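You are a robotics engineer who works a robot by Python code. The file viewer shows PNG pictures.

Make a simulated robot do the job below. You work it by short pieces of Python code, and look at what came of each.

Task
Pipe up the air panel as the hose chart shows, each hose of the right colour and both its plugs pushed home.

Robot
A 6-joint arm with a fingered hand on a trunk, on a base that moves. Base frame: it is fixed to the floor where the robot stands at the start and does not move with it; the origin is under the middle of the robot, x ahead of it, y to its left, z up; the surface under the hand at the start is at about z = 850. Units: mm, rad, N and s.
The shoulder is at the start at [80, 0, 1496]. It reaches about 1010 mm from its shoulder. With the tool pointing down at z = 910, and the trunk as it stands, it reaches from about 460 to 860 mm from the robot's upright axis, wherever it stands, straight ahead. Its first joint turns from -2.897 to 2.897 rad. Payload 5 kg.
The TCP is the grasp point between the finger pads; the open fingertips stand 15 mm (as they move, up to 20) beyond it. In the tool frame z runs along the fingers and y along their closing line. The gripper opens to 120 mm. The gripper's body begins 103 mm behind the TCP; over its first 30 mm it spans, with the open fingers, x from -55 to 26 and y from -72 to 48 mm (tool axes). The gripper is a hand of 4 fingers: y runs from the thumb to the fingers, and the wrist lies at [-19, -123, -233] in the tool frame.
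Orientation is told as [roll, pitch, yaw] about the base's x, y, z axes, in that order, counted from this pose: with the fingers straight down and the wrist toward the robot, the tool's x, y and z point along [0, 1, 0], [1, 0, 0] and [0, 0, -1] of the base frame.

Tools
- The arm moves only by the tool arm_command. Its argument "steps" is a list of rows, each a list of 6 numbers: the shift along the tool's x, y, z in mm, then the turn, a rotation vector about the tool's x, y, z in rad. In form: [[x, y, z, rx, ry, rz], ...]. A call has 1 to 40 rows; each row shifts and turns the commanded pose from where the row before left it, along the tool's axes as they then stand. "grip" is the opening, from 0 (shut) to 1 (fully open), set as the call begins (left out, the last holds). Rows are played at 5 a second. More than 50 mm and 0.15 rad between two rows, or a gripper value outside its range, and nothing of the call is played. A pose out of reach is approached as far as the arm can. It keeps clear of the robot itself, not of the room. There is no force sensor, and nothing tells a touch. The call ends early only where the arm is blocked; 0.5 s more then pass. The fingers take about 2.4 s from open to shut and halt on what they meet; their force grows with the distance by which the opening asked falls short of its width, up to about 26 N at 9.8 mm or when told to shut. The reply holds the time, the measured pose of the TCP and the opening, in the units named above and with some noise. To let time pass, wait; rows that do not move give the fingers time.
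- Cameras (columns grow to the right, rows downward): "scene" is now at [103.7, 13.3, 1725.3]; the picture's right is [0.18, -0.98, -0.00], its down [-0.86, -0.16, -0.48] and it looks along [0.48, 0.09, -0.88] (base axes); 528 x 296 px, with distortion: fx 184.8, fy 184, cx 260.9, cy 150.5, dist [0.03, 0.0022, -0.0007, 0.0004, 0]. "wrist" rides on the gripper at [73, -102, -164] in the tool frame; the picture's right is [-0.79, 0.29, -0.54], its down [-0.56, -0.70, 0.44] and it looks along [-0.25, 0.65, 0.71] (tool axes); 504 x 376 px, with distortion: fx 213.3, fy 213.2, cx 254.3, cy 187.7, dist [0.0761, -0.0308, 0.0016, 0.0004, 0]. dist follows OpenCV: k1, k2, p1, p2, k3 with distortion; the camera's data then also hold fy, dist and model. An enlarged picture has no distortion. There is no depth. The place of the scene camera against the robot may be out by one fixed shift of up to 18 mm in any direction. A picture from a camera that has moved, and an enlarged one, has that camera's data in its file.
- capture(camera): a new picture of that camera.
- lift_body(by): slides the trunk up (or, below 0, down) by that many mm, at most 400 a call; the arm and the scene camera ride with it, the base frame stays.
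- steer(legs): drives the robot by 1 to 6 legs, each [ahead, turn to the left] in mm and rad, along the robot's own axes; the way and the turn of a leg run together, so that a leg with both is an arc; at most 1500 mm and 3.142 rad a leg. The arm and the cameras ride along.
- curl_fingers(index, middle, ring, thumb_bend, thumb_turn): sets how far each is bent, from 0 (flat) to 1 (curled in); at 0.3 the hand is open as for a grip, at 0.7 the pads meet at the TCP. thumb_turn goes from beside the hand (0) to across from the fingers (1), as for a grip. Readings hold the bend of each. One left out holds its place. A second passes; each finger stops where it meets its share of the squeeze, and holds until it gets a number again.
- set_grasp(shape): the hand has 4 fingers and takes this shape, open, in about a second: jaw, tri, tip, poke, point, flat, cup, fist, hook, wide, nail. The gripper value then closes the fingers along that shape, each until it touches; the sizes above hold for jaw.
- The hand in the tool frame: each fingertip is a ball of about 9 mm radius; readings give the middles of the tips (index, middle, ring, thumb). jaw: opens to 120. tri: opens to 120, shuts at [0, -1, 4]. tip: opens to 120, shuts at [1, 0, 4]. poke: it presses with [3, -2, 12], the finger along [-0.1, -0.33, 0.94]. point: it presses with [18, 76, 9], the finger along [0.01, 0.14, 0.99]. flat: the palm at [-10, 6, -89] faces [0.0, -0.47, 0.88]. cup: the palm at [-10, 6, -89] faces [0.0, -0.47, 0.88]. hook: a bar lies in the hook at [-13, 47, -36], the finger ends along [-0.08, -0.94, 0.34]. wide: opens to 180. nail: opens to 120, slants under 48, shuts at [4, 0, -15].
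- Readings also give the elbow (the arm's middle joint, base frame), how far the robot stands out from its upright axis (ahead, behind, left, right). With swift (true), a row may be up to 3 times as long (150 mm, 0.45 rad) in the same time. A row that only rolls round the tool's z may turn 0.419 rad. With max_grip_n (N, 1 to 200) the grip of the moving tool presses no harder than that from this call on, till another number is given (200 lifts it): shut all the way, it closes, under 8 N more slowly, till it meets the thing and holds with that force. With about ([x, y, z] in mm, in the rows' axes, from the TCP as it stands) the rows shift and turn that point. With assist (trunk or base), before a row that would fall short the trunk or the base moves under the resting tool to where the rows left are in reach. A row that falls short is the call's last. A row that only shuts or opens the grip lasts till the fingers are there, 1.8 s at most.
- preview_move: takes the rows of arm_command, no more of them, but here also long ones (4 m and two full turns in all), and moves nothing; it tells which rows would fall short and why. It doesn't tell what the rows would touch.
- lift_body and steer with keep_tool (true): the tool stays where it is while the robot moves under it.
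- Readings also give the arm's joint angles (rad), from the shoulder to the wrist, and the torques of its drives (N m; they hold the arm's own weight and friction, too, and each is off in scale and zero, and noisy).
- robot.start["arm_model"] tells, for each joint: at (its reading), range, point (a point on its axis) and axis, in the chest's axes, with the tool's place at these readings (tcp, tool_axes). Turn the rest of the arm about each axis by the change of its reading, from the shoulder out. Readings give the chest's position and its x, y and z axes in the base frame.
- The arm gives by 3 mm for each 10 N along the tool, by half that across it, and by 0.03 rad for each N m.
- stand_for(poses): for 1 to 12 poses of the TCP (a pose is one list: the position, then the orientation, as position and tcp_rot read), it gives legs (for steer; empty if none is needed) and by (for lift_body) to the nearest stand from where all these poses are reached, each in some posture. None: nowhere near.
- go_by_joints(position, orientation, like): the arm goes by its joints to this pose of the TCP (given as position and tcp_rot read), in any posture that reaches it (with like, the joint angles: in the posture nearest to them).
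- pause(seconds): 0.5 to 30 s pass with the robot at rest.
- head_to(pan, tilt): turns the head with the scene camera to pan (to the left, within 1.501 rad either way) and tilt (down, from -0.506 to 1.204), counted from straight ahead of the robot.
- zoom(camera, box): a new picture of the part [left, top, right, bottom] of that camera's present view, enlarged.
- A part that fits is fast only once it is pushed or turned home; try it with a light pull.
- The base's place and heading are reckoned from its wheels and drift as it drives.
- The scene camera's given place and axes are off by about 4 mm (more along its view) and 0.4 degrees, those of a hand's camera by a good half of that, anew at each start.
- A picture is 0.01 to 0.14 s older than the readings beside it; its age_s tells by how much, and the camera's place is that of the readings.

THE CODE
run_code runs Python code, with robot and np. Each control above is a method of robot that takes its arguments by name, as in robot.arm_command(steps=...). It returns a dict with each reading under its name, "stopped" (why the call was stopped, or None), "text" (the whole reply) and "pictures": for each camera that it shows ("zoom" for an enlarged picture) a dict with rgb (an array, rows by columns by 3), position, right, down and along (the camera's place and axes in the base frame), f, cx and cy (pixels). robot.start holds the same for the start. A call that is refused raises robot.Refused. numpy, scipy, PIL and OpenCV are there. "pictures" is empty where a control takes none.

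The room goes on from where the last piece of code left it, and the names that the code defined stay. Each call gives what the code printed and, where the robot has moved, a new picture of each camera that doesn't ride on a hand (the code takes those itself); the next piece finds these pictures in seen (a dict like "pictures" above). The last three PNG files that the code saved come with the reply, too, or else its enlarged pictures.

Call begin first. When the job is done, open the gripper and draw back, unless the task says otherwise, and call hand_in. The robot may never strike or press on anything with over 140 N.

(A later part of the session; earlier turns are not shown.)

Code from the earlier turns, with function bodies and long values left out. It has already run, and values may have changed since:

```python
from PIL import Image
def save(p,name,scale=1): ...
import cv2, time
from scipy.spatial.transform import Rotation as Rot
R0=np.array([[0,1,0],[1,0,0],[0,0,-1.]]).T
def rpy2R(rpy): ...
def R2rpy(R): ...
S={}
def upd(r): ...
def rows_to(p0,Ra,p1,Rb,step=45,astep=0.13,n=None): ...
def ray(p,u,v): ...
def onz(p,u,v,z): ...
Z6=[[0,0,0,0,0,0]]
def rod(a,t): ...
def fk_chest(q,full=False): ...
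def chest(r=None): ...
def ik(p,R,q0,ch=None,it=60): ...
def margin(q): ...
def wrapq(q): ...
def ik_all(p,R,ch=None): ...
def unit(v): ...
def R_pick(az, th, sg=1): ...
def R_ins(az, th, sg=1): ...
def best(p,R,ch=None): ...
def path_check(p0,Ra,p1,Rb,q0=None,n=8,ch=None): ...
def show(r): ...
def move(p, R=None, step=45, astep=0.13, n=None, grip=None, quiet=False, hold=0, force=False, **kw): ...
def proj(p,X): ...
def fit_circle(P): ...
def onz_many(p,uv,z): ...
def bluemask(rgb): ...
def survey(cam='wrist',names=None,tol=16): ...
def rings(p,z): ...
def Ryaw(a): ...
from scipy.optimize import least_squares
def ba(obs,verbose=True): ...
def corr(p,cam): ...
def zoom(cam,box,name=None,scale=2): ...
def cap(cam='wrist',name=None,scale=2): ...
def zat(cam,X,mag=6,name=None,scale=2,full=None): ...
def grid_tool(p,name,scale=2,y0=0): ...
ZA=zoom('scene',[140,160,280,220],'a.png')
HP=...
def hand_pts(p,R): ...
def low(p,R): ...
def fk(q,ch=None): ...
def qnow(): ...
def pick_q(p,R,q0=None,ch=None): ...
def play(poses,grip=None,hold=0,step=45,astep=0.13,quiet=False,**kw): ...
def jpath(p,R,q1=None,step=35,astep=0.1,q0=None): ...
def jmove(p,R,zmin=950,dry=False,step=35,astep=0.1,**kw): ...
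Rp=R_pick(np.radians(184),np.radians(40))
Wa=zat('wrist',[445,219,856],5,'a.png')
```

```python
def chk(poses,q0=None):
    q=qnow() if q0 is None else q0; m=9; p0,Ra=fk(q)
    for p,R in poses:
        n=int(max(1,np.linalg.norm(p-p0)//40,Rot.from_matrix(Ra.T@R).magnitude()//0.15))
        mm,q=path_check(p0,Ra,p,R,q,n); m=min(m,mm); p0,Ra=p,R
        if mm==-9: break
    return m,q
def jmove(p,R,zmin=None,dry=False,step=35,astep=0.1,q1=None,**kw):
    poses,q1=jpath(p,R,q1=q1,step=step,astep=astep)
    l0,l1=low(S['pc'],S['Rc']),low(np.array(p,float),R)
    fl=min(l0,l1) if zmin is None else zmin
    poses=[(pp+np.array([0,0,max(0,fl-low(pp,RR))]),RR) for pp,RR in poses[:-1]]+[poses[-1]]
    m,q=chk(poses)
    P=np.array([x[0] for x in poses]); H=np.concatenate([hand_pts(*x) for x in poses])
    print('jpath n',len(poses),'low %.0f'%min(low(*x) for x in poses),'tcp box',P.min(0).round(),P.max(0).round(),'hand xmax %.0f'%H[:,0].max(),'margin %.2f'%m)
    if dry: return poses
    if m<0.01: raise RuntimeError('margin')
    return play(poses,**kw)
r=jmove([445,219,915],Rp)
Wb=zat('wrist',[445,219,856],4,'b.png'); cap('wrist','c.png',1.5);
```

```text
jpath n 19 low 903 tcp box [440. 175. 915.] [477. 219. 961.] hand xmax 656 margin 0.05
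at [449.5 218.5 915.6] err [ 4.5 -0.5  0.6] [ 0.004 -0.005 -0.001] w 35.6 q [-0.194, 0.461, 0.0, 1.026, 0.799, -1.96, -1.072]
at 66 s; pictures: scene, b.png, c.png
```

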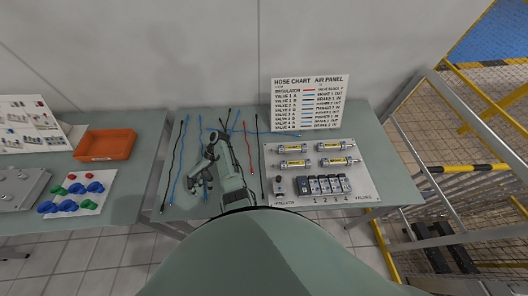

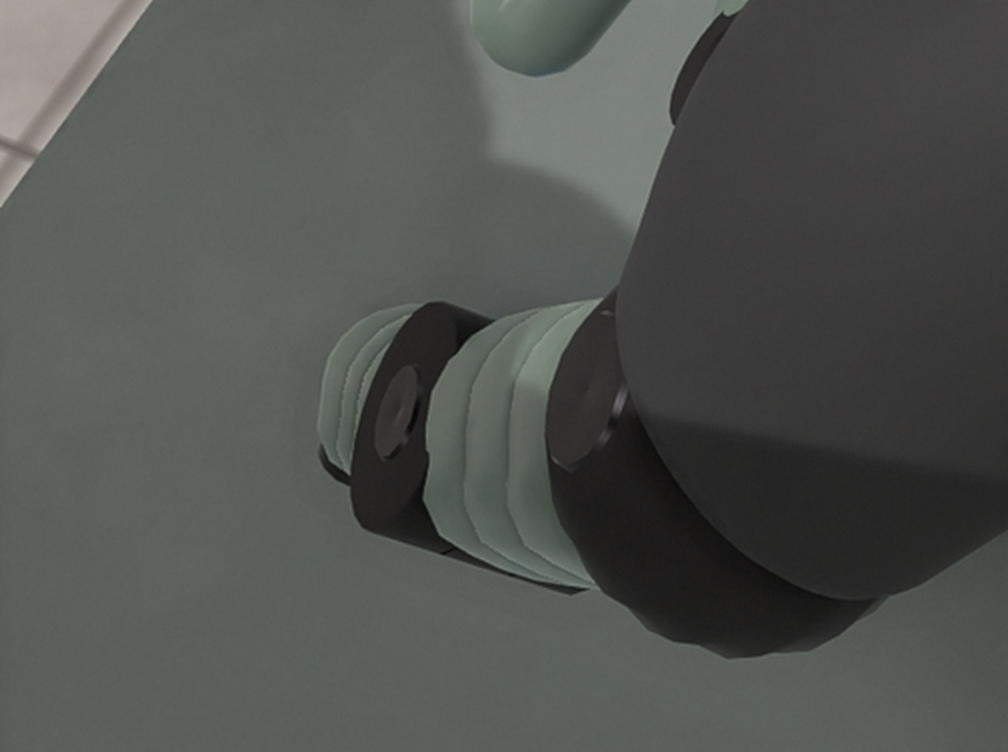

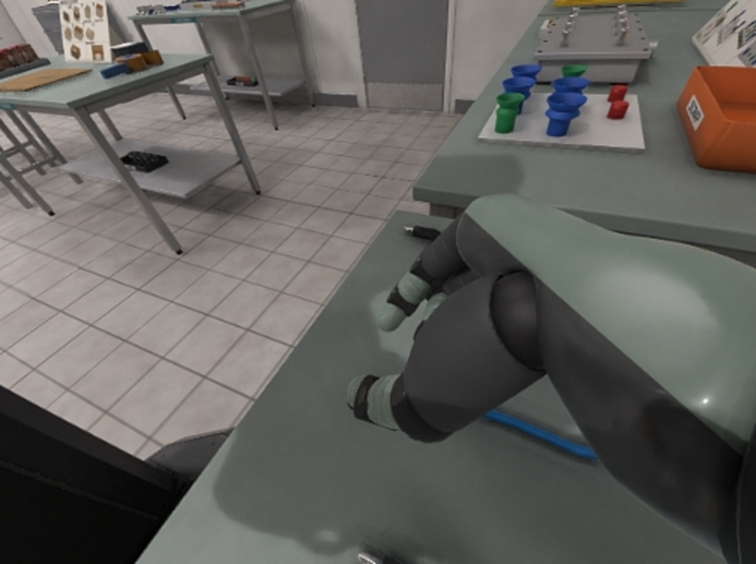

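```python
r=move([495,219,905])
Wb=zat('wrist',[445,219,856],4,'b.png')
```

```text
at [498.9 217.6 905.5] err [ 3.9 -1.4  0.5] [ 0.001  0.001 -0.003] w 35.6 margin 0.06
at 67 s; pictures: scene, b.png
```

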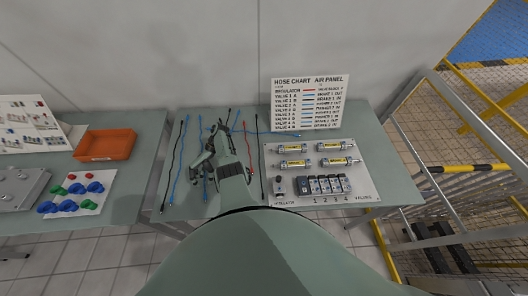

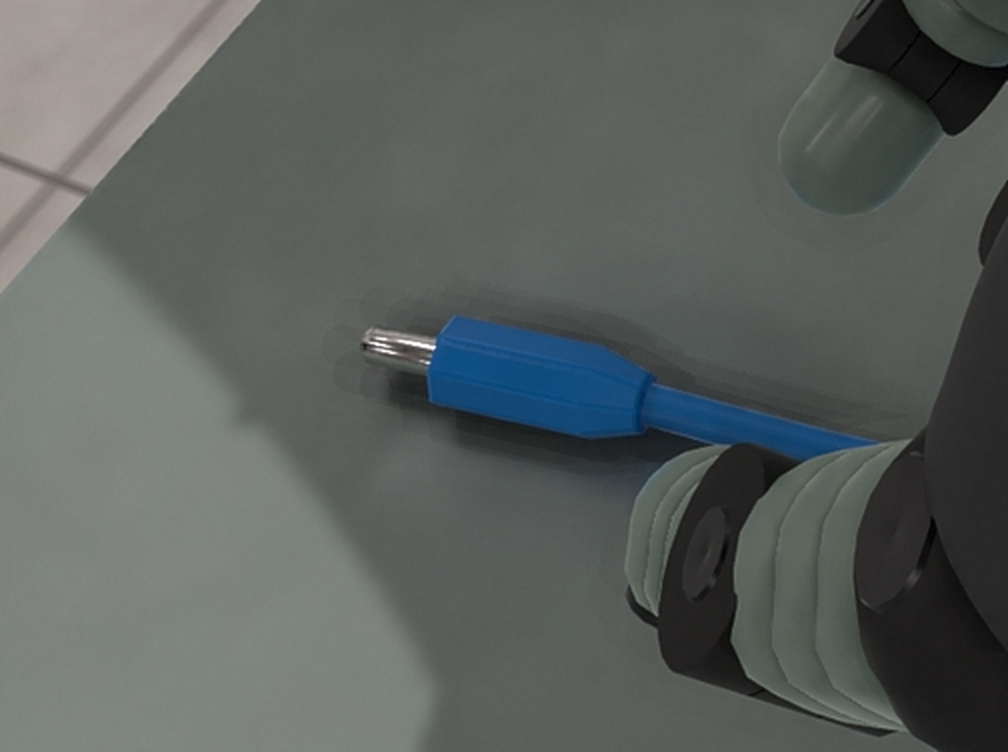

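```python
def tri(rays):
    A=np.zeros((3,3));b=np.zeros(3)
    for o,d in rays: M=np.eye(3)-np.outer(d,d); A+=M;b+=M@o
    X=np.linalg.solve(A,b); return X,[round(float(np.linalg.norm(np.cross(X-o,d))),2) for o,d in rays]
def px(p,u,v,s=2): return ray(p,(u+.5)/s-.5,(v+.5)/s-.5)
T,e=tri([px(Wa,391,580),px(Wb,364,341)]); Q,e2=tri([px(Wa,592,197),px(Wb,648,403)]); print(T,e,Q,e2,np.linalg.norm(T-Q))
DIM=dict(Ls=13.,Lb=37.,Lt=46.,a=6.,a2=4.,rs=3.)
from scipy.spatial import ConvexHull
from scipy.ndimage import map_coordinates, gaussian_filter
def plug_frame(d,ref):
    e1=unit(ref-d*(ref@d)); return e1,np.cross(d,e1)
def plug_verts(T,d,ref,D=None):
    D=D or DIM; e1,e2=plug_frame(d,np.array(ref,float))
    an=np.radians(22.5+45*np.arange(8)); ring=(np.outer(np.cos(an),e1)+np.outer(np.sin(an),e2))/np.cos(np.pi/8)
    body=np.vstack([T-d*D['Ls']+ring*D['a'],T-d*D['Lb']+ring*D['a'],T-d*D['Lt']+ring*D['a2']])
    an=np.radians(np.arange(0,360,22.5)); c=np.outer(np.cos(an),e1)+np.outer(np.sin(an),e2)
    stem=np.vstack([T+c*(D['rs']-1.0),T-d*1.2+c*D['rs'],T-d*D['Ls']+c*D['rs']])
    return body,stem
def outline(p,T,d,ref,D=None,sp=4):
    # samples: (part, i, j, t), normals
    V=plug_verts(T,d,ref,D); U=[proj(p,v) for v in V]; Hs=[ConvexHull(u).vertices for u in U]; out=[]
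    hose=proj(p,np.array([T-d*(D or DIM)['Lt']]))[0]; mm=p['f']/((T-p['position'])@p['along'])
    for k in (0,1):
        h=Hs[k]; other=U[1-k][Hs[1-k]].astype(np.float32)
        for a,b in zip(h,np.roll(h,-1)):
            A,B=U[k][a],U[k][b]; L=np.linalg.norm(B-A)
            if L<1e-3: continue
            nn=np.array([B[1]-A[1],A[0]-B[0]])/L; n=int(L/sp+0.6)
            for t in (np.arange(n)+.5)/max(n,1):
                x=A+(B-A)*t
                if k==1 and cv2.pointPolygonTest(other,(float(x[0]),float(x[1])),True)>-2: continue
                if k==0 and np.linalg.norm(x-hose)<3.6*mm: continue
                out.append((k,a,b,t,nn,x))
    return out,U,Hs
def lab(p):
    if 'lab' not in p:
        L=cv2.cvtColor(np.ascontiguousarray(p['rgb']).astype(np.float32)/255,cv2.COLOR_RGB2Lab); L[...,1:]*=1.6
        p['lab']=gaussian_filter(L,(0.7,0.7,0))
    return p['lab']
def find_edges(p,smp,rng):
    L=lab(p); ts=np.arange(-rng-1,rng+1.01,0.5); X=np.array([s[5] for s in smp]); N=np.array([s[4] for s in smp])
    P=X[:,None,:]+N[:,None,:]*ts[None,:,None]
    v=np.stack([map_coordinates(L[...,c],[P[...,1],P[...,0]],order=1,mode='nearest') for c in range(3)],-1)
    g=np.linalg.norm(v[:,4:]-v[:,:-4],axis=-1); tt=ts[2:-2]
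    sc=np.minimum(g,25+0.2*g)*np.exp(-0.5*(tt/(0.8*rng))**2); k=sc.argmax(1); i=np.arange(len(k))
    ok=(k>0)&(k<len(tt)-1)&(g[i,k]>3)&(X[:,0]>1)&(X[:,1]>1)&(X[:,0]<L.shape[1]-2)&(X[:,1]<L.shape[0]-2)
    if 'occ' in p: ok&=map_coordinates(p['occ'].astype(float),[X[:,1],X[:,0]],order=0,mode='nearest')<.5
    return X+N*tt[k][:,None],np.minimum(g[i,k],20)/20*ok
def fit_model(pics,model,x0,prior,rngs=(2.0,1.3,0.8,0.6)):
    # model(x,pic)->T,d,ref,D ; prior(x)->residuals ; rngs in mm
    x=np.array(x0,float)
    for rg in rngs:
        data=[]
        for p in pics:
            T,d,ref,D=model(x,p); mm=p['f']/((T-p['position'])@p['along'])
            smp,_,_=outline(p,T,d,ref,D,sp=3 if mm>2.5 else 1.2); E,w=find_edges(p,smp,max(1.5,rg*mm))
            data.append((p,np.array([s[0] for s in smp]),np.array([s[1] for s in smp]),np.array([s[2] for s in smp]),np.array([s[3] for s in smp]),np.array([s[4] for s in smp]),E,w))
        def res(x):
            o=[]
            for p,k,a,b,t,N,E,w in data:
                T,d,ref,D=model(x,p); B,St=plug_verts(T,d,ref,D); U=proj(p,np.vstack([B,St])); off=k*len(B)
                X=U[a+off]*(1-t[:,None])+U[b+off]*t[:,None]
                r=((X-E)*N).sum(1)/1.0
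                o.append(np.sign(r)*np.sqrt(np.log1p(r**2))*np.sqrt(w)*0.7)
            return np.concatenate(o+[np.array(prior(x))])
        x=least_squares(res,x,x_scale='jac',max_nfev=30).x
    return x
def draw(p,T,d,ref,D=None,name=None,scale=2,extra=None,crop=None):
    im=cv2.resize(np.ascontiguousarray(p['rgb']).astype(np.uint8),None,fx=scale,fy=scale,interpolation=cv2.INTER_CUBIC)
    if T is not None:
        smp,U,Hs=outline(p,T,d,ref,D,sp=8/scale)
        for s in smp:
            u=(s[5]+.5)*scale-.5; cv2.circle(im,(int(round(u[0])),int(round(u[1]))),1,(255,255,0),-1)
    for X in (extra if extra is not None else []):
        u=(proj(p,X)[0]+.5)*scale-.5; cv2.drawMarker(im,(int(round(u[0])),int(round(u[1]))),(0,255,0),cv2.MARKER_CROSS,9,1)
    if crop is not None:
        u=(proj(p,crop[0])[0]+.5)*scale; w,h=crop[1],crop[2]
        x0=int(np.clip(u[0]-w/2,0,max(0,im.shape[1]-w))); y0=int(np.clip(u[1]-h/2,0,max(0,im.shape[0]-h))); im=im[y0:y0+h,x0:x0+w]
    if name: Image.fromarray(im).save(name)
    return im
def side(ims,name):
    h=max(i.shape[0] for i in ims); Image.fromarray(np.hstack([np.pad(i,((0,h-i.shape[0]),(0,4),(0,0))) for i in ims])).save(name)
UP=np.array([0,0,1.])
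def dvec(az,el=0): return np.array([np.cos(az)*np.cos(el),np.sin(az)*np.cos(el),np.sin(el)])
def m1(x,p):
    D=dict(Ls=x[5],Lb=x[6],Lt=x[7],a=x[8],a2=x[9],rs=x[10]); sh=x[11:14]*(1 if p is Wb else 0)
    return x[:3]+sh,dvec(x[3],x[4]),UP,D
d0=unit(T-Q)
x=fit_model([Wa,Wb],m1,np.r_[T,np.arctan2(d0[1],d0[0]),0,13,37,46,6,4,3,0,0,0],lambda x:list(x[11:14]/0.5))
print(x)
side([draw(p,*m1(x,p),crop=(T-d0*23,500,520)) for p in (Wa,Wb)],'a.png')
```

```text
[422.28  217.829 857.439] [0.1, 0.1] [467.767 221.498 857.032] [0.6, 0.6] 45.63667829094142
[422.512 218.118 855.569  -3.067  -0.027  12.85   36.291  45.203   6.593   3.918   2.552   0.327   0.622  -0.369]
at 67 s; pictures: a.png
```

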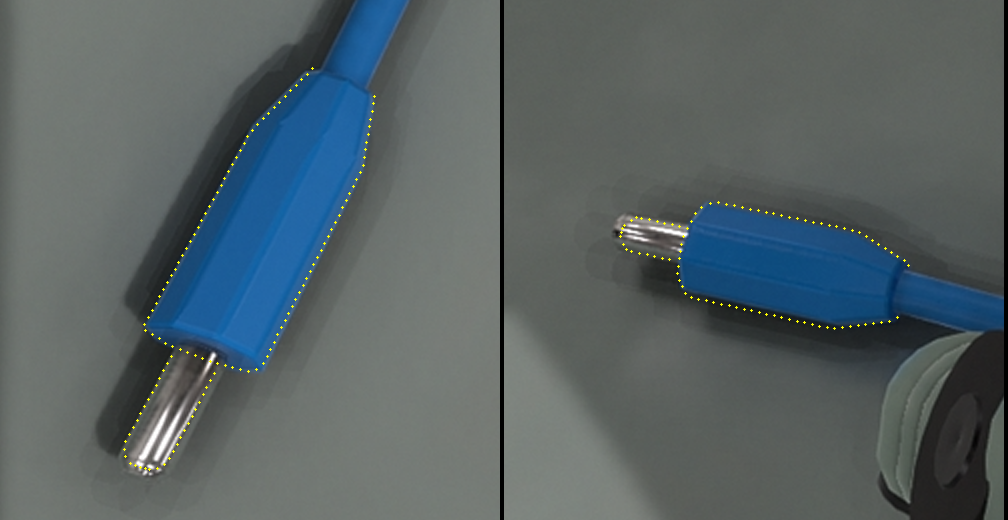

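```python
DIM=dict(Ls=14.,Lb=37.3,Lt=46.,a=6.5,a2=4.,rs=2.9)
def fit_table(pics,T0,az0,z=856.5,free=False):
    x=fit_model(pics,lambda x,p:(x[:3],dvec(x[3],x[4]),UP,None),np.r_[T0[:2],z,az0,0],lambda x:[(x[2]-z)/(5 if free else 0.05),x[4]/(0.3 if free else 0.003)])
    return x[:3],dvec(x[3],x[4])
Tp,dp=fit_table([Wb],T,np.radians(184)); print(Tp,dp,fit_table([Wa],T,np.radians(184)))
def meas(n=2):
    ps=[];Rs=[]
    for i in range(n):
        r=upd(robot.arm_command(steps=Z6)); ps.append(S['p']); Rs.append(S['R'])
    S['p']=np.mean(ps,0); S['R']=Rot.from_matrix(Rs).mean().as_matrix(); return S['p'],S['R']
def servo(p,R,tol=0.5,atol=0.004,it=5,gain=0.8,verbose=False,zfree=False):
    p=np.array(p,float)
    for i in range(it):
        e=p-S['p']; ea=Rot.from_matrix(R@S['R'].T).as_rotvec()
        if zfree: e[2]=0
        if verbose: print('  e',e,ea)
        if np.linalg.norm(e)<tol and np.linalg.norm(ea)<atol: break
        if np.linalg.norm(S['pc']+e*gain-p)>10: print('servo: offset too large'); break
        move(S['pc']+e*gain,Rot.from_rotvec(ea*gain).as_matrix()@S['Rc'],quiet=True,hold=1)
    e=p-S['p']; ea=Rot.from_matrix(R@S['R'].T).as_rotvec(); print('servo left',e,ea,'its',i)
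def goto(p,R=None,**kw):
    # keep the present command offset
    R=S['R'] if R is None else R
    return move(np.array(p)+S['pc']-S['p'],S['Rc']@S['R'].T@R,**kw)
PINCH=np.array([0.9,-0.3,4.7])
az=np.arctan2(dp[1],dp[0]); Rp=R_pick(az,np.radians(40))
G=Tp-dp*27; G[2]=859.3; Pg=G-Rp@PINCH; print(Pg)
goto(Pg+[0,0,18],Rp,step=20); servo(Pg+[0,0,18],Rp,verbose=True)
goto(Pg+[0,0,4],Rp,step=8); servo(Pg+[0,0,4],Rp,verbose=True)
Wc=zat('wrist',G,4); draw(Wc,Tp,dp,UP,name='a.png'); zat('scene',G,6,'b.png');
```

```text
[422.11  217.929 856.495] [-0.996 -0.092  0.   ] (array([422.359, 217.796, 856.503]), array([-0.996, -0.086, -0.   ]))
[452.662 221.056 862.322]
at [451.7 222.8 879.8] err [ 2.938  0.344 -0.022] [ 0.002 -0.005 -0.007] w 35.6 margin 0.14
  e [ 0.962 -1.744  0.522] [-0.001  0.006  0.004]
  e [-0.338  0.356 -0.378] [-0.002 -0.004  0.004]
  e [ 0.162  1.356 -0.178] [-0.003 -0.004 -0.005]
  e [0.162 0.456 0.922] [ 0.002  0.004 -0.007]
  e [ 0.162 -0.044 -1.578] [-0.     0.005  0.002]
servo left [-1.138 -1.744  0.822] [-0.003 -0.003  0.003] its 4
at [452.8 221.8 866.4] err [4.285 0.782 0.309] [-0.    -0.002 -0.006] w 35.6 margin 0.15
  e [-0.138 -0.744 -0.078] [ 0.007 -0.     0.002]
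  e [0.562 1.256 0.022] [0.001 0.001 0.001]
  e [ 0.562  0.156 -0.078] [-0.001  0.001  0.002]
  e [-1.438 -0.544 -0.078] [ 0.001  0.001 -0.005]
  e [0.862 0.856 1.522] [-0.     0.002 -0.009]
servo left [-0.538  0.556 -1.278] [ 0.001 -0.005  0.008] its 4
at 75 s; pictures: scene, a.png, b.png
```

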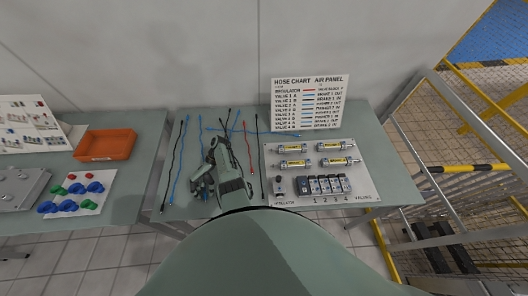

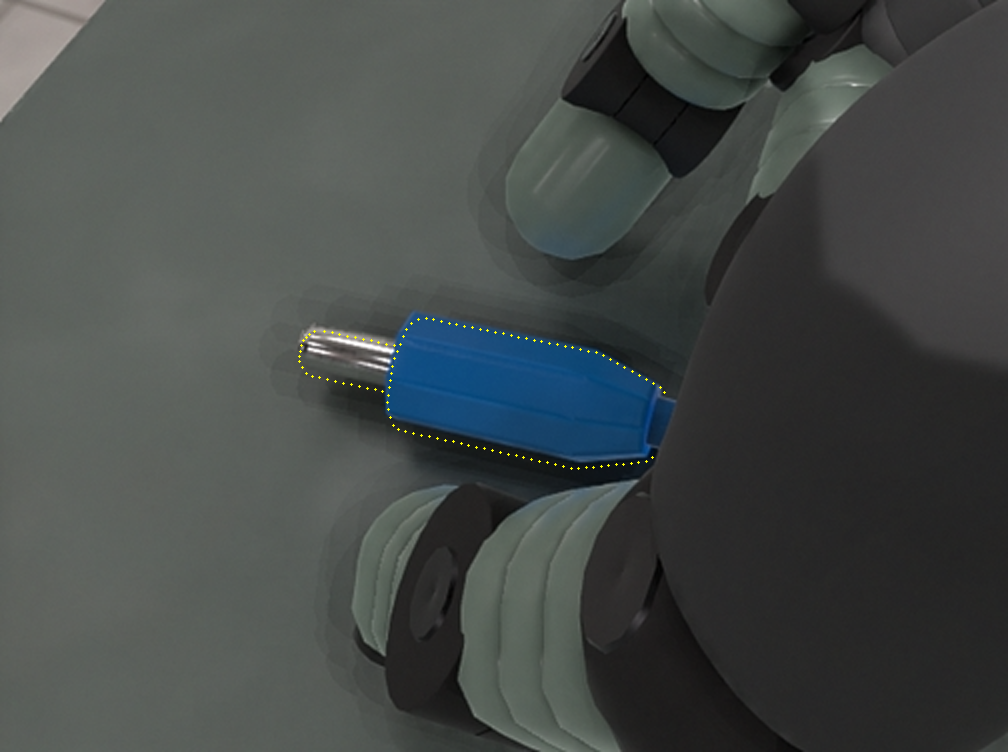

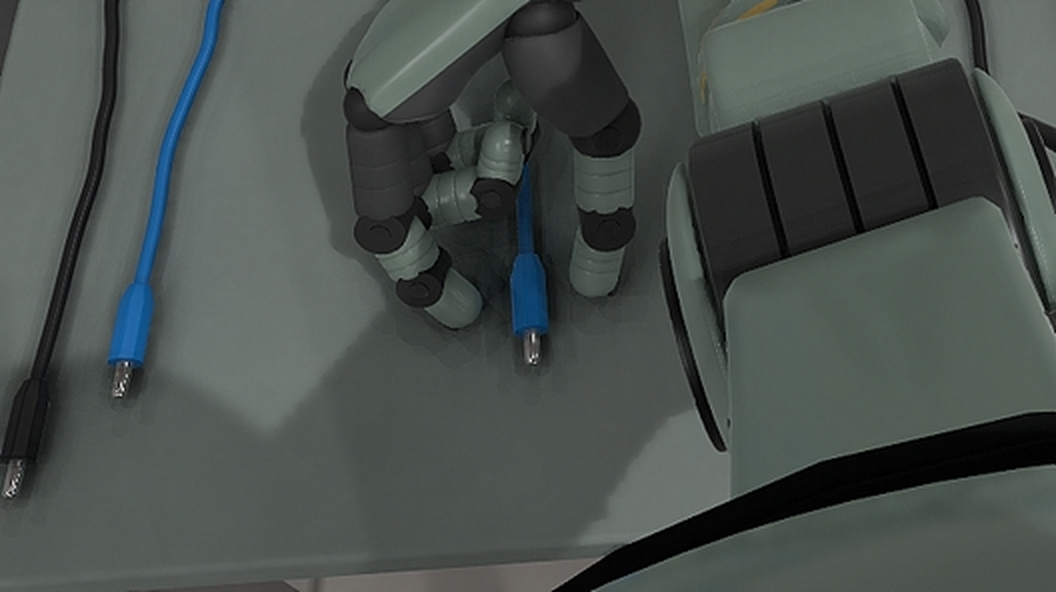

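```python
for i in range(3): r=upd(robot.arm_command(steps=Z6*2)); print(S['p']-Pg,r['tcp_rot'])
r=move(S['pc']+np.array([0,0,Pg[2]-S['p'][2]-0.5]),n=2,hold=2); print(S['p']-Pg,r['fingertips'])
r=upd(robot.arm_command(steps=Z6*2,grip=0.0)); print(S['p']-Pg,r['fingertips'],r['gripper_width'],r['bend'])
r=upd(robot.arm_command(steps=Z6*3)); print(S['p']-Pg,r['fingertips'],r['gripper_width'])
Wc=zat('wrist',G,4); a=draw(Wc,Tp,dp,UP,scale=1.3); b=draw(zat('scene',G,6),None,None,None,scale=2,crop=(G,400,488)); side([a,b],'a.png')
```

```text
[ 0.538 -0.556  5.178] [0.701, 0.001, 1.655]
[ 0.538 -0.556  5.278] [0.701, 0.001, 1.655]
[ 0.538 -0.456  5.278] [0.701, 0.001, 1.655]
at [453.3 221.3 865.1] err [ 4.455 -0.503  3.739] [-0.001 -0.002 -0.004] w 36.7 margin 0.19
[0.638 0.244 2.778] [[1.4, 27.2, 4.9], [-12.2, -4.2, -55.9], [-32.8, -8.3, -65.4], [1.9, -28.1, 3.2]]
[-0.062  1.544  2.578] [[0.9, 19.8, 5.2], [-12.2, -4.2, -55.9], [-32.8, -8.3, -65.4], [1.8, -21.4, 2.7]] 23.5 [0.61, 0.93, 0.95, 0.62, 1.0]
[0.338 0.744 1.178] [[5.6, 8.2, 4.6], [-12.8, -4.3, -59.2], [-32.7, -8.5, -69.2], [2.9, -13.8, 2.5]] 4.5
at 80 s; pictures: scene, a.png
```

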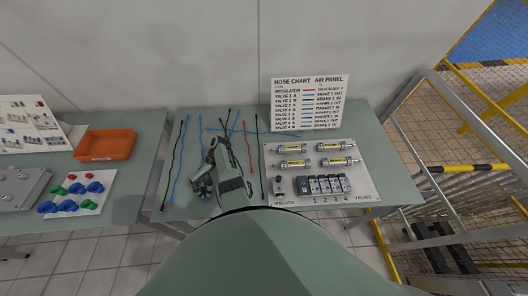

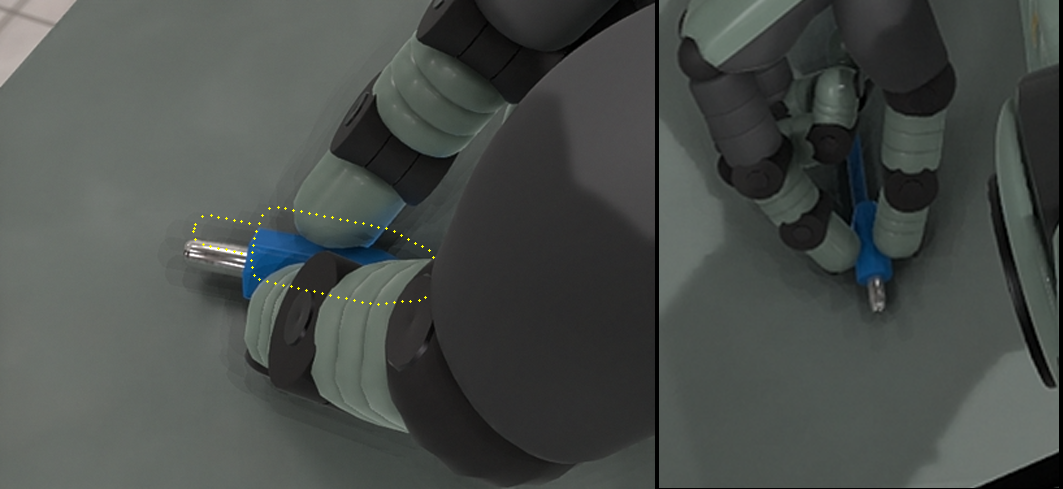

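```python
r=upd(robot.arm_command(steps=Z6*3)); print(S['p']-Pg,r['fingertips'],r['gripper_width'])
r=move(S['pc']+np.array([0,0,12]),n=4,hold=2); print(S['p']-Pg,r['fingertips'])
Wc=zat('wrist',G,4); a=draw(Wc,Tp,dp,UP,scale=1.3); b=draw(zat('scene',G,6),None,None,None,scale=2,crop=(G,400,488)); side([a,b],'a.png')
```

```text
[-0.262 -0.156  1.178] [[3.3, 8.3, 5.1], [-10.9, -2.7, -69.0], [-32.9, -6.1, -76.5], [1.9, -13.6, 3.4]] 3.2
at [452.1 220.6 872.3] err [ 3.255 -1.203 -1.061] [-0.001 -0.002 -0.005] w 3.6 margin 0.16
[-0.562 -0.456  9.978] [[3.6, 8.9, 4.9], [-11.4, -2.7, -69.9], [-32.6, -4.9, -78.3], [1.6, -13.9, 3.4]]
at 82 s; pictures: scene, a.png
```

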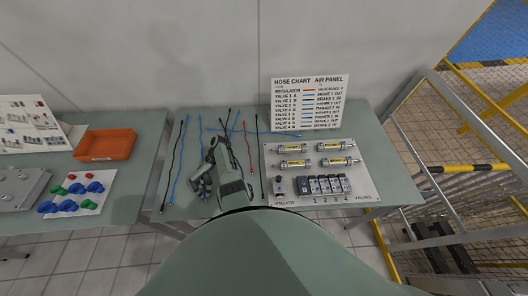

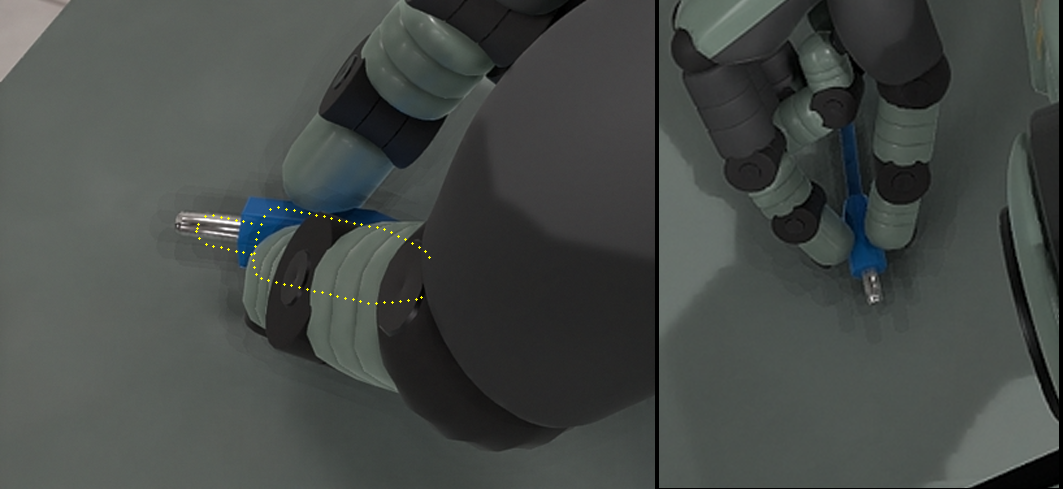

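```python
def inhand(x0=None,name='a.png',scene=True,verbose=True,sc=1.3):
    ft=np.array(S['r']['fingertips']); mid=(ft[0]+ft[3])/2
    p,R=S['p'],S['R']
    if x0 is None: x0=np.r_[mid+27*np.array([.766,0,.643])+[-1.5,0,1.5],np.radians(40),0,0]
    def tool(x):
        d=np.array([np.cos(x[3])*np.cos(x[4]),np.sin(x[4]),np.sin(x[3])*np.cos(x[4])]); e1,e2=plug_frame(d,np.array([0,1.,0]))
        return x[:3],d,e1*np.cos(x[5])+e2*np.sin(x[5])
    def model(x,pic):
        T,d,e=tool(x); sh=(x[6]*pic['right']+x[7]*pic['down']) if pic['cam']=='scene' else 0
        return p+R@T+sh,R@d,R@e,None
    T,d,_=tool(x0); C=p+R@(T-d*18)
    pics=[zat('wrist',C,6)]+([zat('scene',C,6)] if scene else [])
    return pics,model,tool,x0,mid
r=move(S['pc']+np.array([0,0,35]),n=4,hold=2); print(r['fingertips'])
r=move(S['pc']+np.array([40,0,0]),n=4,hold=2); print(r['fingertips'])
pics,model,tool,x0,mid=inhand()
x=np.r_[x0,0,0]
side([draw(pics[0],*model(x,pics[0]),scale=1.3),draw(pics[1],*model(x,pics[1]),scale=3,crop=(S['p'],400,488))],'a.png')
```

```text
at [452.  222.2 909.1] err [3.155 0.397 0.739] [-0.001 -0.002 -0.005] w 3.7 margin 0.06
[[3.6, 8.9, 4.9], [-11.3, -2.4, -69.0], [-32.6, -4.9, -78.3], [2.4, -15.1, 4.2]]
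at [492.5 219.4 910.6] err [ 3.655 -2.403  2.239] [ 0.    -0.    -0.005] w 3.7 margin 0.07
[[3.6, 8.9, 4.9], [-11.3, -2.4, -69.0], [-32.6, -4.9, -78.3], [3.2, -14.7, 3.7]]
at 85 s; pictures: scene, a.png
```

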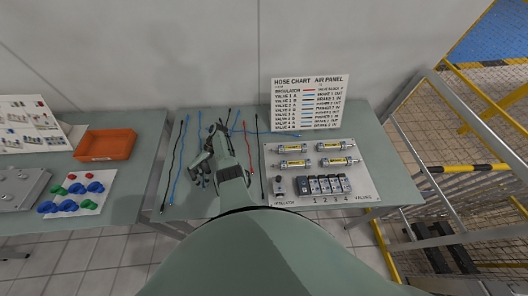

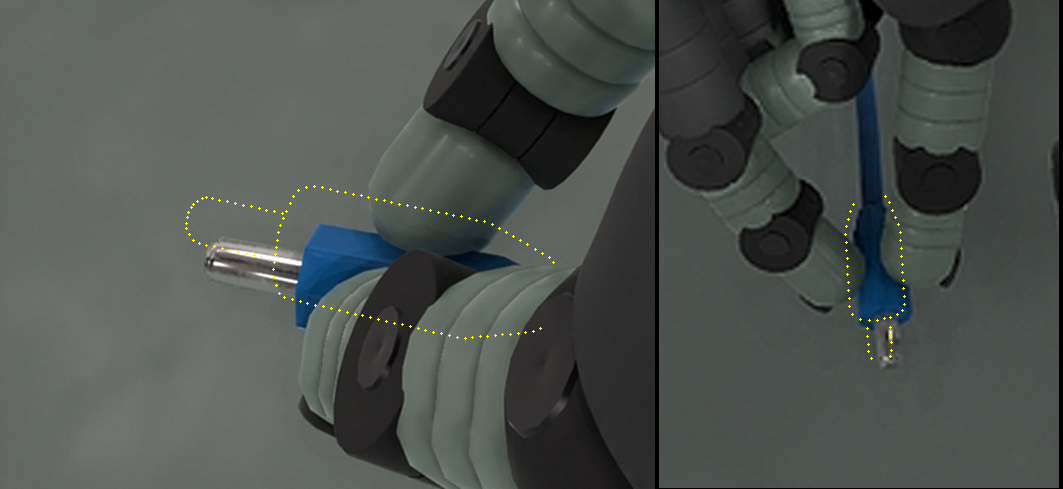

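```python
Ri=R_ins(np.radians(-20),np.radians(40))
print(ik_all([520,150,1000],Ri))
poses=jmove([520,150,1000],Ri,dry=True,step=25,astep=0.08)
r=play(poses,step=30,astep=0.1); print(r['fingertips'])
pics,model,tool,x0,mid=inhand()
x=np.r_[x0,0,0]
side([draw(pics[0],*model(x,pics[0]),scale=1.3),draw(pics[1],*model(x,pics[1]),scale=3,crop=(S['p'],400,488))],'a.png')
zat('scene',[650,150,900],2.5,'b.png');
```

```text
[array([-0.357, -0.278,  0.   ,  2.174,  0.08 , -0.867, -1.191]), array([-0.358, -0.278,  0.   ,  2.174, -3.062,  0.867,  1.951])]
jpath n 20 low 896 tcp box [492. 150. 909.] [ 534.  223. 1000.] hand xmax 687 margin 0.13
at [ 522.2  148.9 1001. ] err [ 2.2 -1.1  1. ] [ 0.003 -0.001  0.   ] w 0.0 q [-0.356, -0.281, 0.0, 2.173, 0.084, -0.86, -1.192]
[[3.6, 6.4, 5.8], [-11.4, -4.8, -56.4], [-32.6, -8.5, -64.5], [0.4, -8.8, 3.5]]
at 90 s; pictures: scene, a.png, b.png
```

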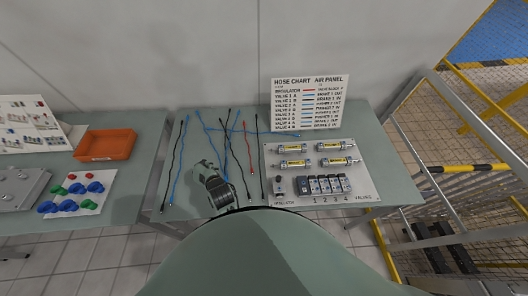

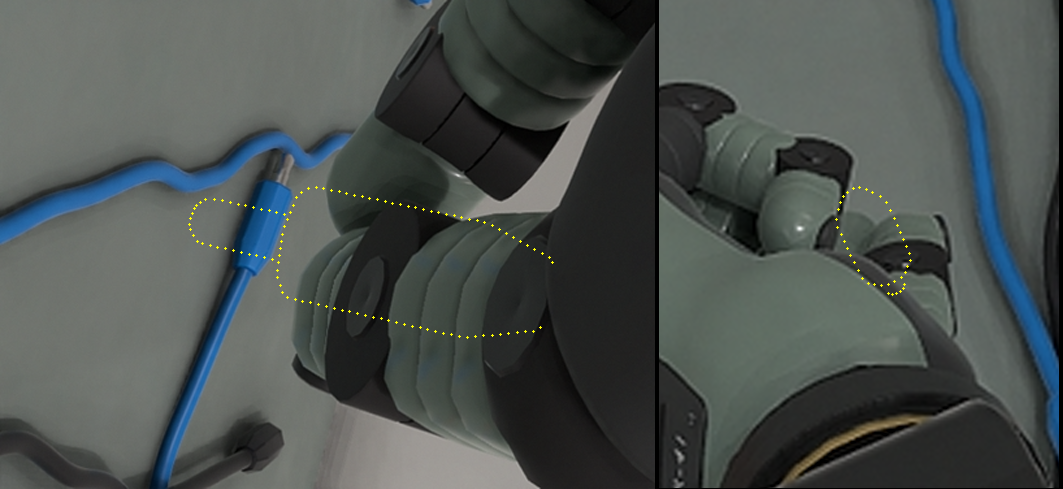

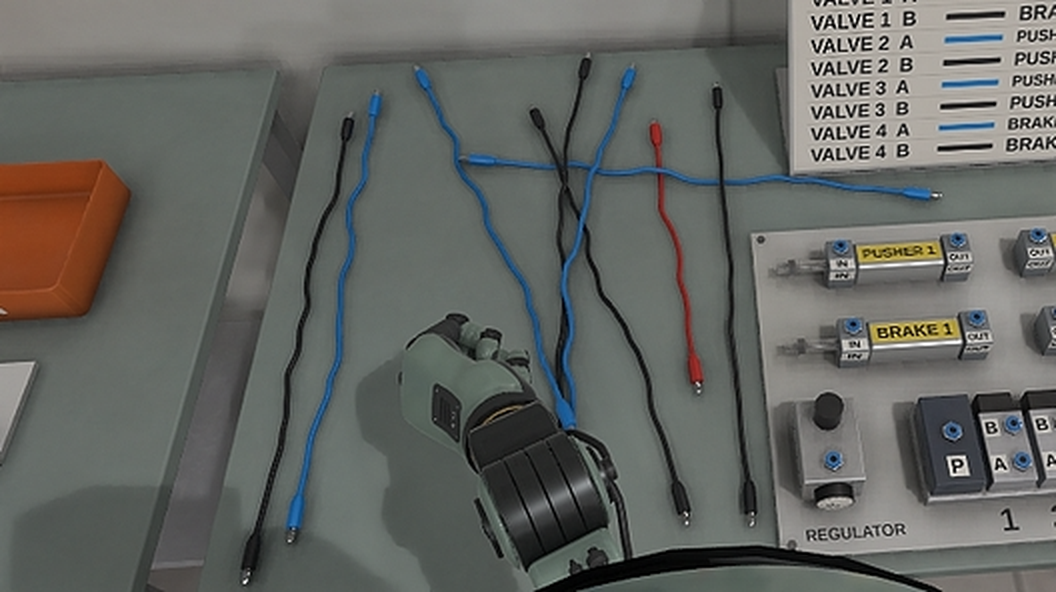

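```python
E1=onz(ZA,78/2,537/2,850);E2=onz(ZA,540/2,505/2,850); print(E1,E2)
def xedge(y): return E1[0]+(y-E1[1])*(E2[0]-E1[0])/(E2[1]-E1[1])
print([ (y,round(xedge(y))) for y in (400,200,0,-200,-500)])
r=jmove([560,20,1010],R0,grip=0.3)
Wa=zat('wrist',[490,115,860],2.5,'a.png')
th=np.radians(40)
for bx,dz in ((0,0),(0,60),(-80,0),(-80,60)):
    ch=(np.array([bx,0,1496.+dz]),np.eye(3))
    print(bx,dz,[(y,round(best([xedge(y)-22,y,860],R_pick(np.radians(180),th),ch),2),round(best([xedge(y)+100,y,863],R_pick(np.radians(180),th),ch),2)) for y in (400,300,200,100,0,-60)])
```

```text
[367.114 461.553 850.   ] [347.119 186.468 850.   ]
[(400, 363), (200, 348), (0, 334), (-200, 319), (-500, 297)]
jpath n 15 low 988 tcp box [ 525.   20. 1001.] [ 560.  141. 1010.] hand xmax 600 margin 0.38
at [ 563.5   17.5 1009.2] err [ 3.5 -2.5 -0.8] [ 0.006 -0.007 -0.001] w 35.6 q [0.007, 0.033, 0.0, 2.11, 0.007, -1.491, 0.0]
0 0 [(400, np.float64(0.45), -9), (300, np.float64(0.27), np.float64(0.37)), (200, np.float64(0.09), np.float64(0.18)), (100, np.float64(-0.08), np.float64(0.03)), (0, np.float64(-0.22), np.float64(-0.06)), (-60, np.float64(-0.28), np.float64(-0.08))]
0 60 [(400, np.float64(0.6), -9), (300, np.float64(0.41), -9), (200, np.float64(0.23), -9), (100, np.float64(0.07), np.float64(0.28)), (0, np.float64(-0.05), np.float64(0.25)), (-60, np.float64(-0.09), -9)]
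-80 0 [(400, np.float64(0.46), -9), (300, np.float64(0.31), -9), (200, np.float64(0.13), -9), (100, np.float64(-0.02), -9), (0, np.float64(-0.13), -9), (-60, np.float64(-0.17), -9)]
-80 60 [(400, -9, -9), (300, np.float64(0.34), -9), (200, np.float64(0.31), -9), (100, np.float64(0.17), -9), (0, np.float64(0.08), -9), (-60, np.float64(0.07), -9)]
at 93 s; pictures: scene, a.png
```

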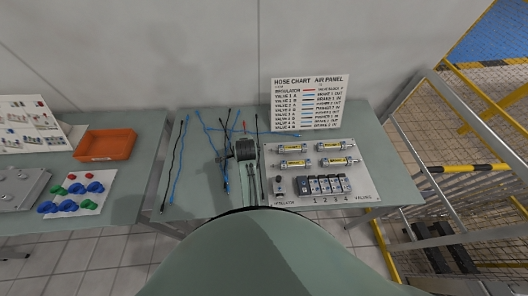

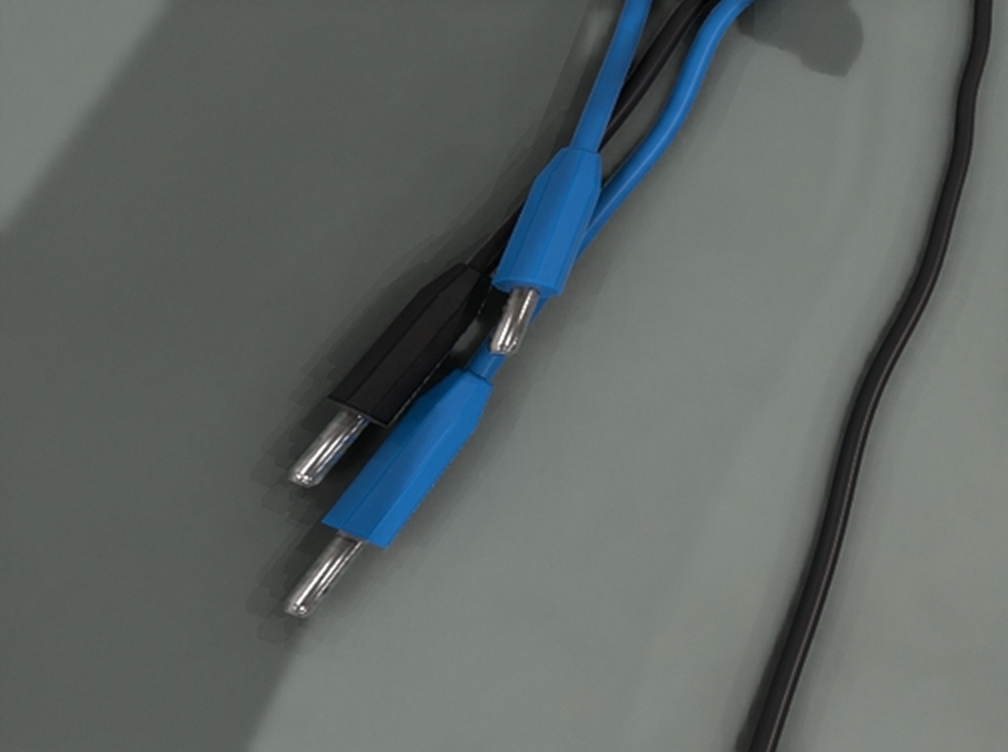

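```python
def onzs(p,u,v,z,s=2): return onz(p,(u+.5)/s-.5,(v+.5)/s-.5,z)
T=onzs(Wa,503,347,864);Q=onzs(Wa,587,150,864); print(T,Q,np.linalg.norm(T-Q))
Wa=zat('wrist',(T+Q)/2,6)
r=jmove([560,150,990],R_pick(np.radians(120),np.radians(15)))
Wb=zat('wrist',(T+Q)/2,6)
def fit3(pics,T,d,ref=UP,sh=0.6,rngs=(3,2,1.3,0.8,0.6)):
    n=len(pics)
    def m(x,p):
        k=[i for i in range(n) if pics[i] is p][0]; dd=dvec(x[3],x[4]); e1,e2=plug_frame(dd,np.array(ref,float))
        return x[:3]+x[6+3*k:9+3*k],dd,e1*np.cos(x[5])+e2*np.sin(x[5]),None
    x0=np.r_[T,np.arctan2(d[1],d[0]),np.arcsin(d[2]),0,np.zeros(3*n)]
    x=fit_model(pics,m,x0,lambda x:list(x[6:]/sh)+[x[5]/0.3]+list((x[:3]-x0[:3])/10)+list((x[3:5]-x0[3:5])/0.3),rngs)
    ims=[draw(p,*m(x,p),scale=1.5,crop=(x[:3]-dvec(x[3],x[4])*23,480,420)) for p in pics]
    print('T',x[:3],'az,el,roll',np.degrees(x[3:6]),'shifts',x[6:])
    return x[:3],dvec(x[3],x[4]),ims
Tp,dp,ims=fit3([Wa,Wb],T,unit(T-Q)); side(ims,'a.png')
az=np.arctan2(dp[1],dp[0])
for dz in (60,30,0,-30):
    print(dz,[round(best(Tp-dp*27+[0,0,h],R_pick(az,np.radians(40)),(np.array([0,0,1496.+dz]),np.eye(3))),2) for h in (0,20,40)])
```

```text
[498.979 107.136 864.   ] [542.25  119.202 864.   ] 44.92202573031919
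jpath n 6 low 977 tcp box [560.  43. 990.] [ 564.  150. 1003.] hand xmax 629 margin 0.48
at [561.  148.1 991.2] err [ 1.  -1.9  1.2] [-0.002 -0.001  0.   ] w 35.6 q [-0.045, 0.134, 0.0, 1.89, 0.478, -1.513, -0.291]
T [498.219 107.021 860.864] az,el,roll [-162.714   -0.323  -21.869] shifts [ 0.098 -0.421 -0.177 -0.101  0.42   0.166]
60 [-9, -9, -9]
30 [-9, -9, -9]
0 [-9, -9, -9]
-30 [-9, -9, -9]
at 95 s; pictures: scene, a.png
```

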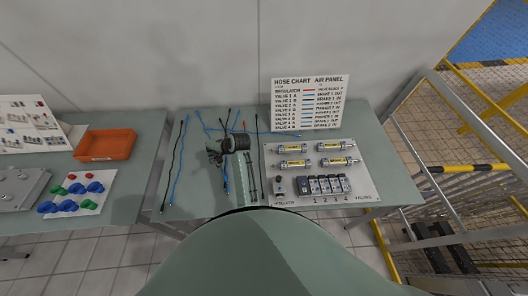

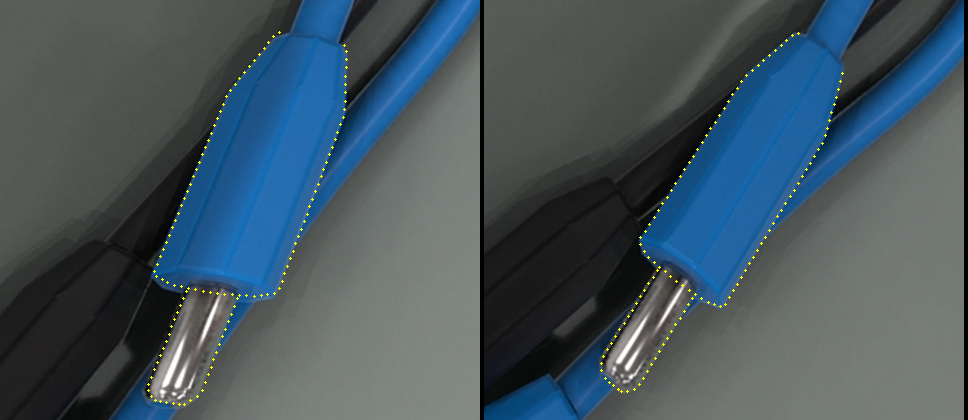

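```python
def CH(dz=0,bx=0): return (np.array([bx,0,1496.+dz]),np.eye(3))
for dz in (0,40):
  for t in (0,10,20,30,40):
    print(dz,t,round(best(Tp-dp*27+[0,0,3],R_pick(az,np.radians(t)),CH(dz)),2),[(y,a,round(best([xedge(y)-25,y,865],R_pick(np.radians(a),np.radians(t)),CH(dz)),2)) for y,a in ((300,170),(250,180),(200,180),(250,165),(150,165),(50,160))])
```

```text
0 0 0.22 [(300, 170, np.float64(0.67)), (250, 180, np.float64(0.58)), (200, 180, np.float64(0.5)), (250, 165, np.float64(0.59)), (150, 165, np.float64(0.52)), (50, 160, np.float64(0.37))]
0 10 0.16 [(300, 170, np.float64(0.62)), (250, 180, np.float64(0.44)), (200, 180, np.float64(0.35)), (250, 165, np.float64(0.6)), (150, 165, np.float64(0.41)), (50, 160, np.float64(0.23))]
0 20 0.14 [(300, 170, np.float64(0.51)), (250, 180, np.float64(0.33)), (200, 180, np.float64(0.24)), (250, 165, np.float64(0.48)), (150, 165, np.float64(0.28)), (50, 160, np.float64(0.11))]
0 30 -9 [(300, 170, np.float64(0.42)), (250, 180, np.float64(0.24)), (200, 180, np.float64(0.15)), (250, 165, np.float64(0.38)), (150, 165, np.float64(0.18)), (50, 160, np.float64(0.01))]
0 40 -9 [(300, 170, np.float64(0.35)), (250, 180, np.float64(0.17)), (200, 180, np.float64(0.08)), (250, 165, np.float64(0.31)), (150, 165, np.float64(0.1)), (50, 160, np.float64(-0.06))]
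40 0 0.32 [(300, 170, np.float64(0.79)), (250, 180, np.float64(0.68)), (200, 180, np.float64(0.6)), (250, 165, np.float64(0.71)), (150, 165, np.float64(0.64)), (50, 160, np.float64(0.46))]
40 10 0.27 [(300, 170, np.float64(0.72)), (250, 180, np.float64(0.53)), (200, 180, np.float64(0.45)), (250, 165, np.float64(0.7)), (150, 165, np.float64(0.5)), (50, 160, np.float64(0.32))]
40 20 0.29 [(300, 170, np.float64(0.6)), (250, 180, np.float64(0.42)), (200, 180, np.float64(0.33)), (250, 165, np.float64(0.57)), (150, 165, np.float64(0.37)), (50, 160, np.float64(0.2))]
40 30 -9 [(300, 170, np.float64(0.51)), (250, 180, np.float64(0.32)), (200, 180, np.float64(0.24)), (250, 165, np.float64(0.47)), (150, 165, np.float64(0.26)), (50, 160, np.float64(0.1))]
40 40 -9 [(300, 170, np.float64(0.43)), (250, 180, np.float64(0.26)), (200, 180, np.float64(0.17)), (250, 165, np.float64(0.38)), (150, 165, np.float64(0.19)), (50, 160, np.float64(0.03))]
at 95 s; pictures: none, as the robot has not moved
```

```python
def grip(g,N=None,n=1):
    kw={} if N is None else dict(max_grip_n=N)
    r=upd(robot.arm_command(steps=Z6,grip=float(g),**kw))
    for i in range(n): r=upd(robot.arm_command(steps=Z6*3))
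    print('grip',g,'w',r['gripper_width'],r['fingertips'][0],r['fingertips'][3]); return r
def look(X,name='a.png',mag=4,T=None,d=None,ref=UP,smag=6):
    a=draw(zat('wrist',X,mag),T,d,ref,scale=1.15); b=draw(zat('scene',X,smag),None,None,None,scale=2,crop=(X,420,432)); side([a,b],name)
Rp=R_pick(az,0.0); G=Tp-dp*27; Pg=G+[0,0,1.0]-Rp@PINCH
r=jmove(Pg+[0,0,35],Rp); servo(Pg+[0,0,35],Rp,tol=1.2,atol=.01,it=2)
goto(Pg,Rp,step=9,hold=2); print(S['p']-Pg, S['r']['fingertips'])
grip(0,10,2); look(G)
```

```text
jpath n 14 low 889 tcp box [525. 116. 902.] [556. 147. 980.] hand xmax 629 margin 0.13
at [527.8 113.2 902.7] err [ 3.031 -2.397  0.984] [ 0.005  0.001 -0.007] w 35.6 q [-0.002, 0.309, 0.0, 1.421, 0.654, -1.873, -1.71]
servo left [1.169 0.197 0.916] [-0.005  0.002 -0.002] its 1
at [525.7 115.8 866.4] err [ 2.85  -1.109  0.422] [0.001 0.    0.001] w 35.6 margin 0.14
[ 0.931  0.203 -0.316] [[1.4, 27.2, 5.6], [-11.2, -5.7, -55.8], [-33.0, -9.1, -66.2], [0.4, -28.2, 4.1]]
grip 0 w 6.9 [2.0, 12.8, 4.9] [-0.5, -13.8, 3.9]
at 104 s; pictures: scene, a.png
```

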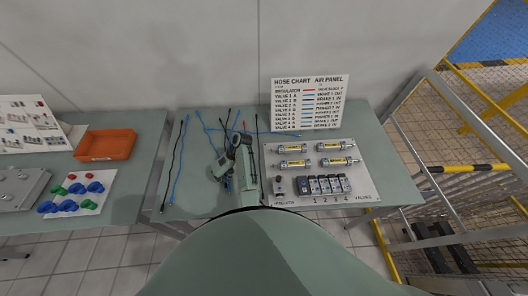

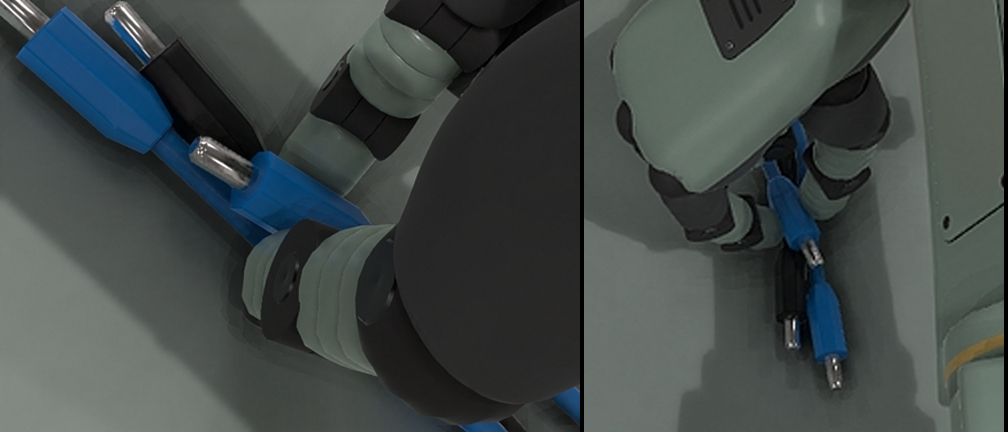

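```python
r=move(S['pc']+[0,0,15],n=3,hold=2); print(r['fingertips']); look(G+[0,0,12])
```

```text
at [526.6 117.  881.9] err [3.75  0.091 0.922] [ 0.001 -0.001 -0.001] w 6.9 margin 0.18
[[2.0, 12.8, 4.9], [-11.0, -3.2, -69.5], [-32.1, -5.1, -77.5], [-0.5, -13.8, 3.9]]
at 105 s; pictures: scene, a.png
```

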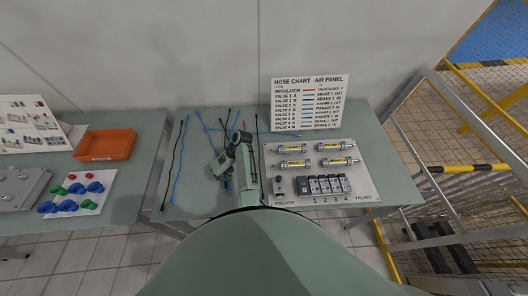

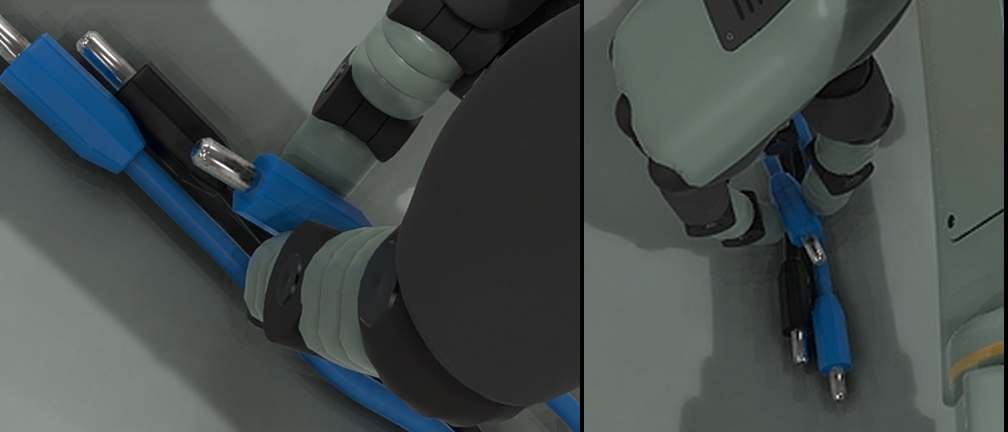

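```python
def tool_plug(x):
    d=np.array([np.cos(x[3])*np.cos(x[4]),np.sin(x[4]),np.sin(x[3])*np.cos(x[4])]); e1,e2=plug_frame(d,np.array([0,1.,0]))
    return x[:3],d,e1*np.cos(x[5])+e2*np.sin(x[5])
Ws=zat('wrist',S['p'],5)
for y in (-3,0,3):
    out=[]
    for u,v in ((196,148),(247,178)):
        o,d=px(zat('wrist',G+[0,0,12],4),u,v,1.15); o=S['R'].T@(o-S['p']); d=S['R'].T@d; out.append(o+d*(y-o[1])/d[1])
    print(y,out)
ys=225; Rs=R_pick(np.radians(180),np.radians(5))
Gs=np.array([xedge(ys)-28,ys,857.5])
r=move([450,180,885],R_pick(np.radians(188),0.03),step=25)
r=move(Gs+[0,0,22],Rs,step=25); print(r['fingertips'])
look(Gs+[0,0,15])
```

```text
-3 [array([29.963, -3.   ,  1.751]), array([17.993, -3.   ,  0.963])]
0 [array([28.598,  0.   ,  6.756]), array([16.266,  0.   ,  5.944])]
3 [array([27.232,  3.   , 11.76 ]), array([14.539,  3.   , 10.925])]
at [450.6 180.4 886.3] err [0.6 0.4 1.3] [ 0.004 -0.004 -0.003] w 6.9 margin 0.18
at [324.7 225.5 879.6] err [2.781 0.5   0.1  ] [ 0.007 -0.003 -0.005] w 6.9 margin 0.28
[[2.0, 12.8, 4.9], [-11.0, -3.2, -69.5], [-32.1, -5.1, -77.5], [-0.5, -13.8, 3.9]]
at 108 s; pictures: scene, a.png
```

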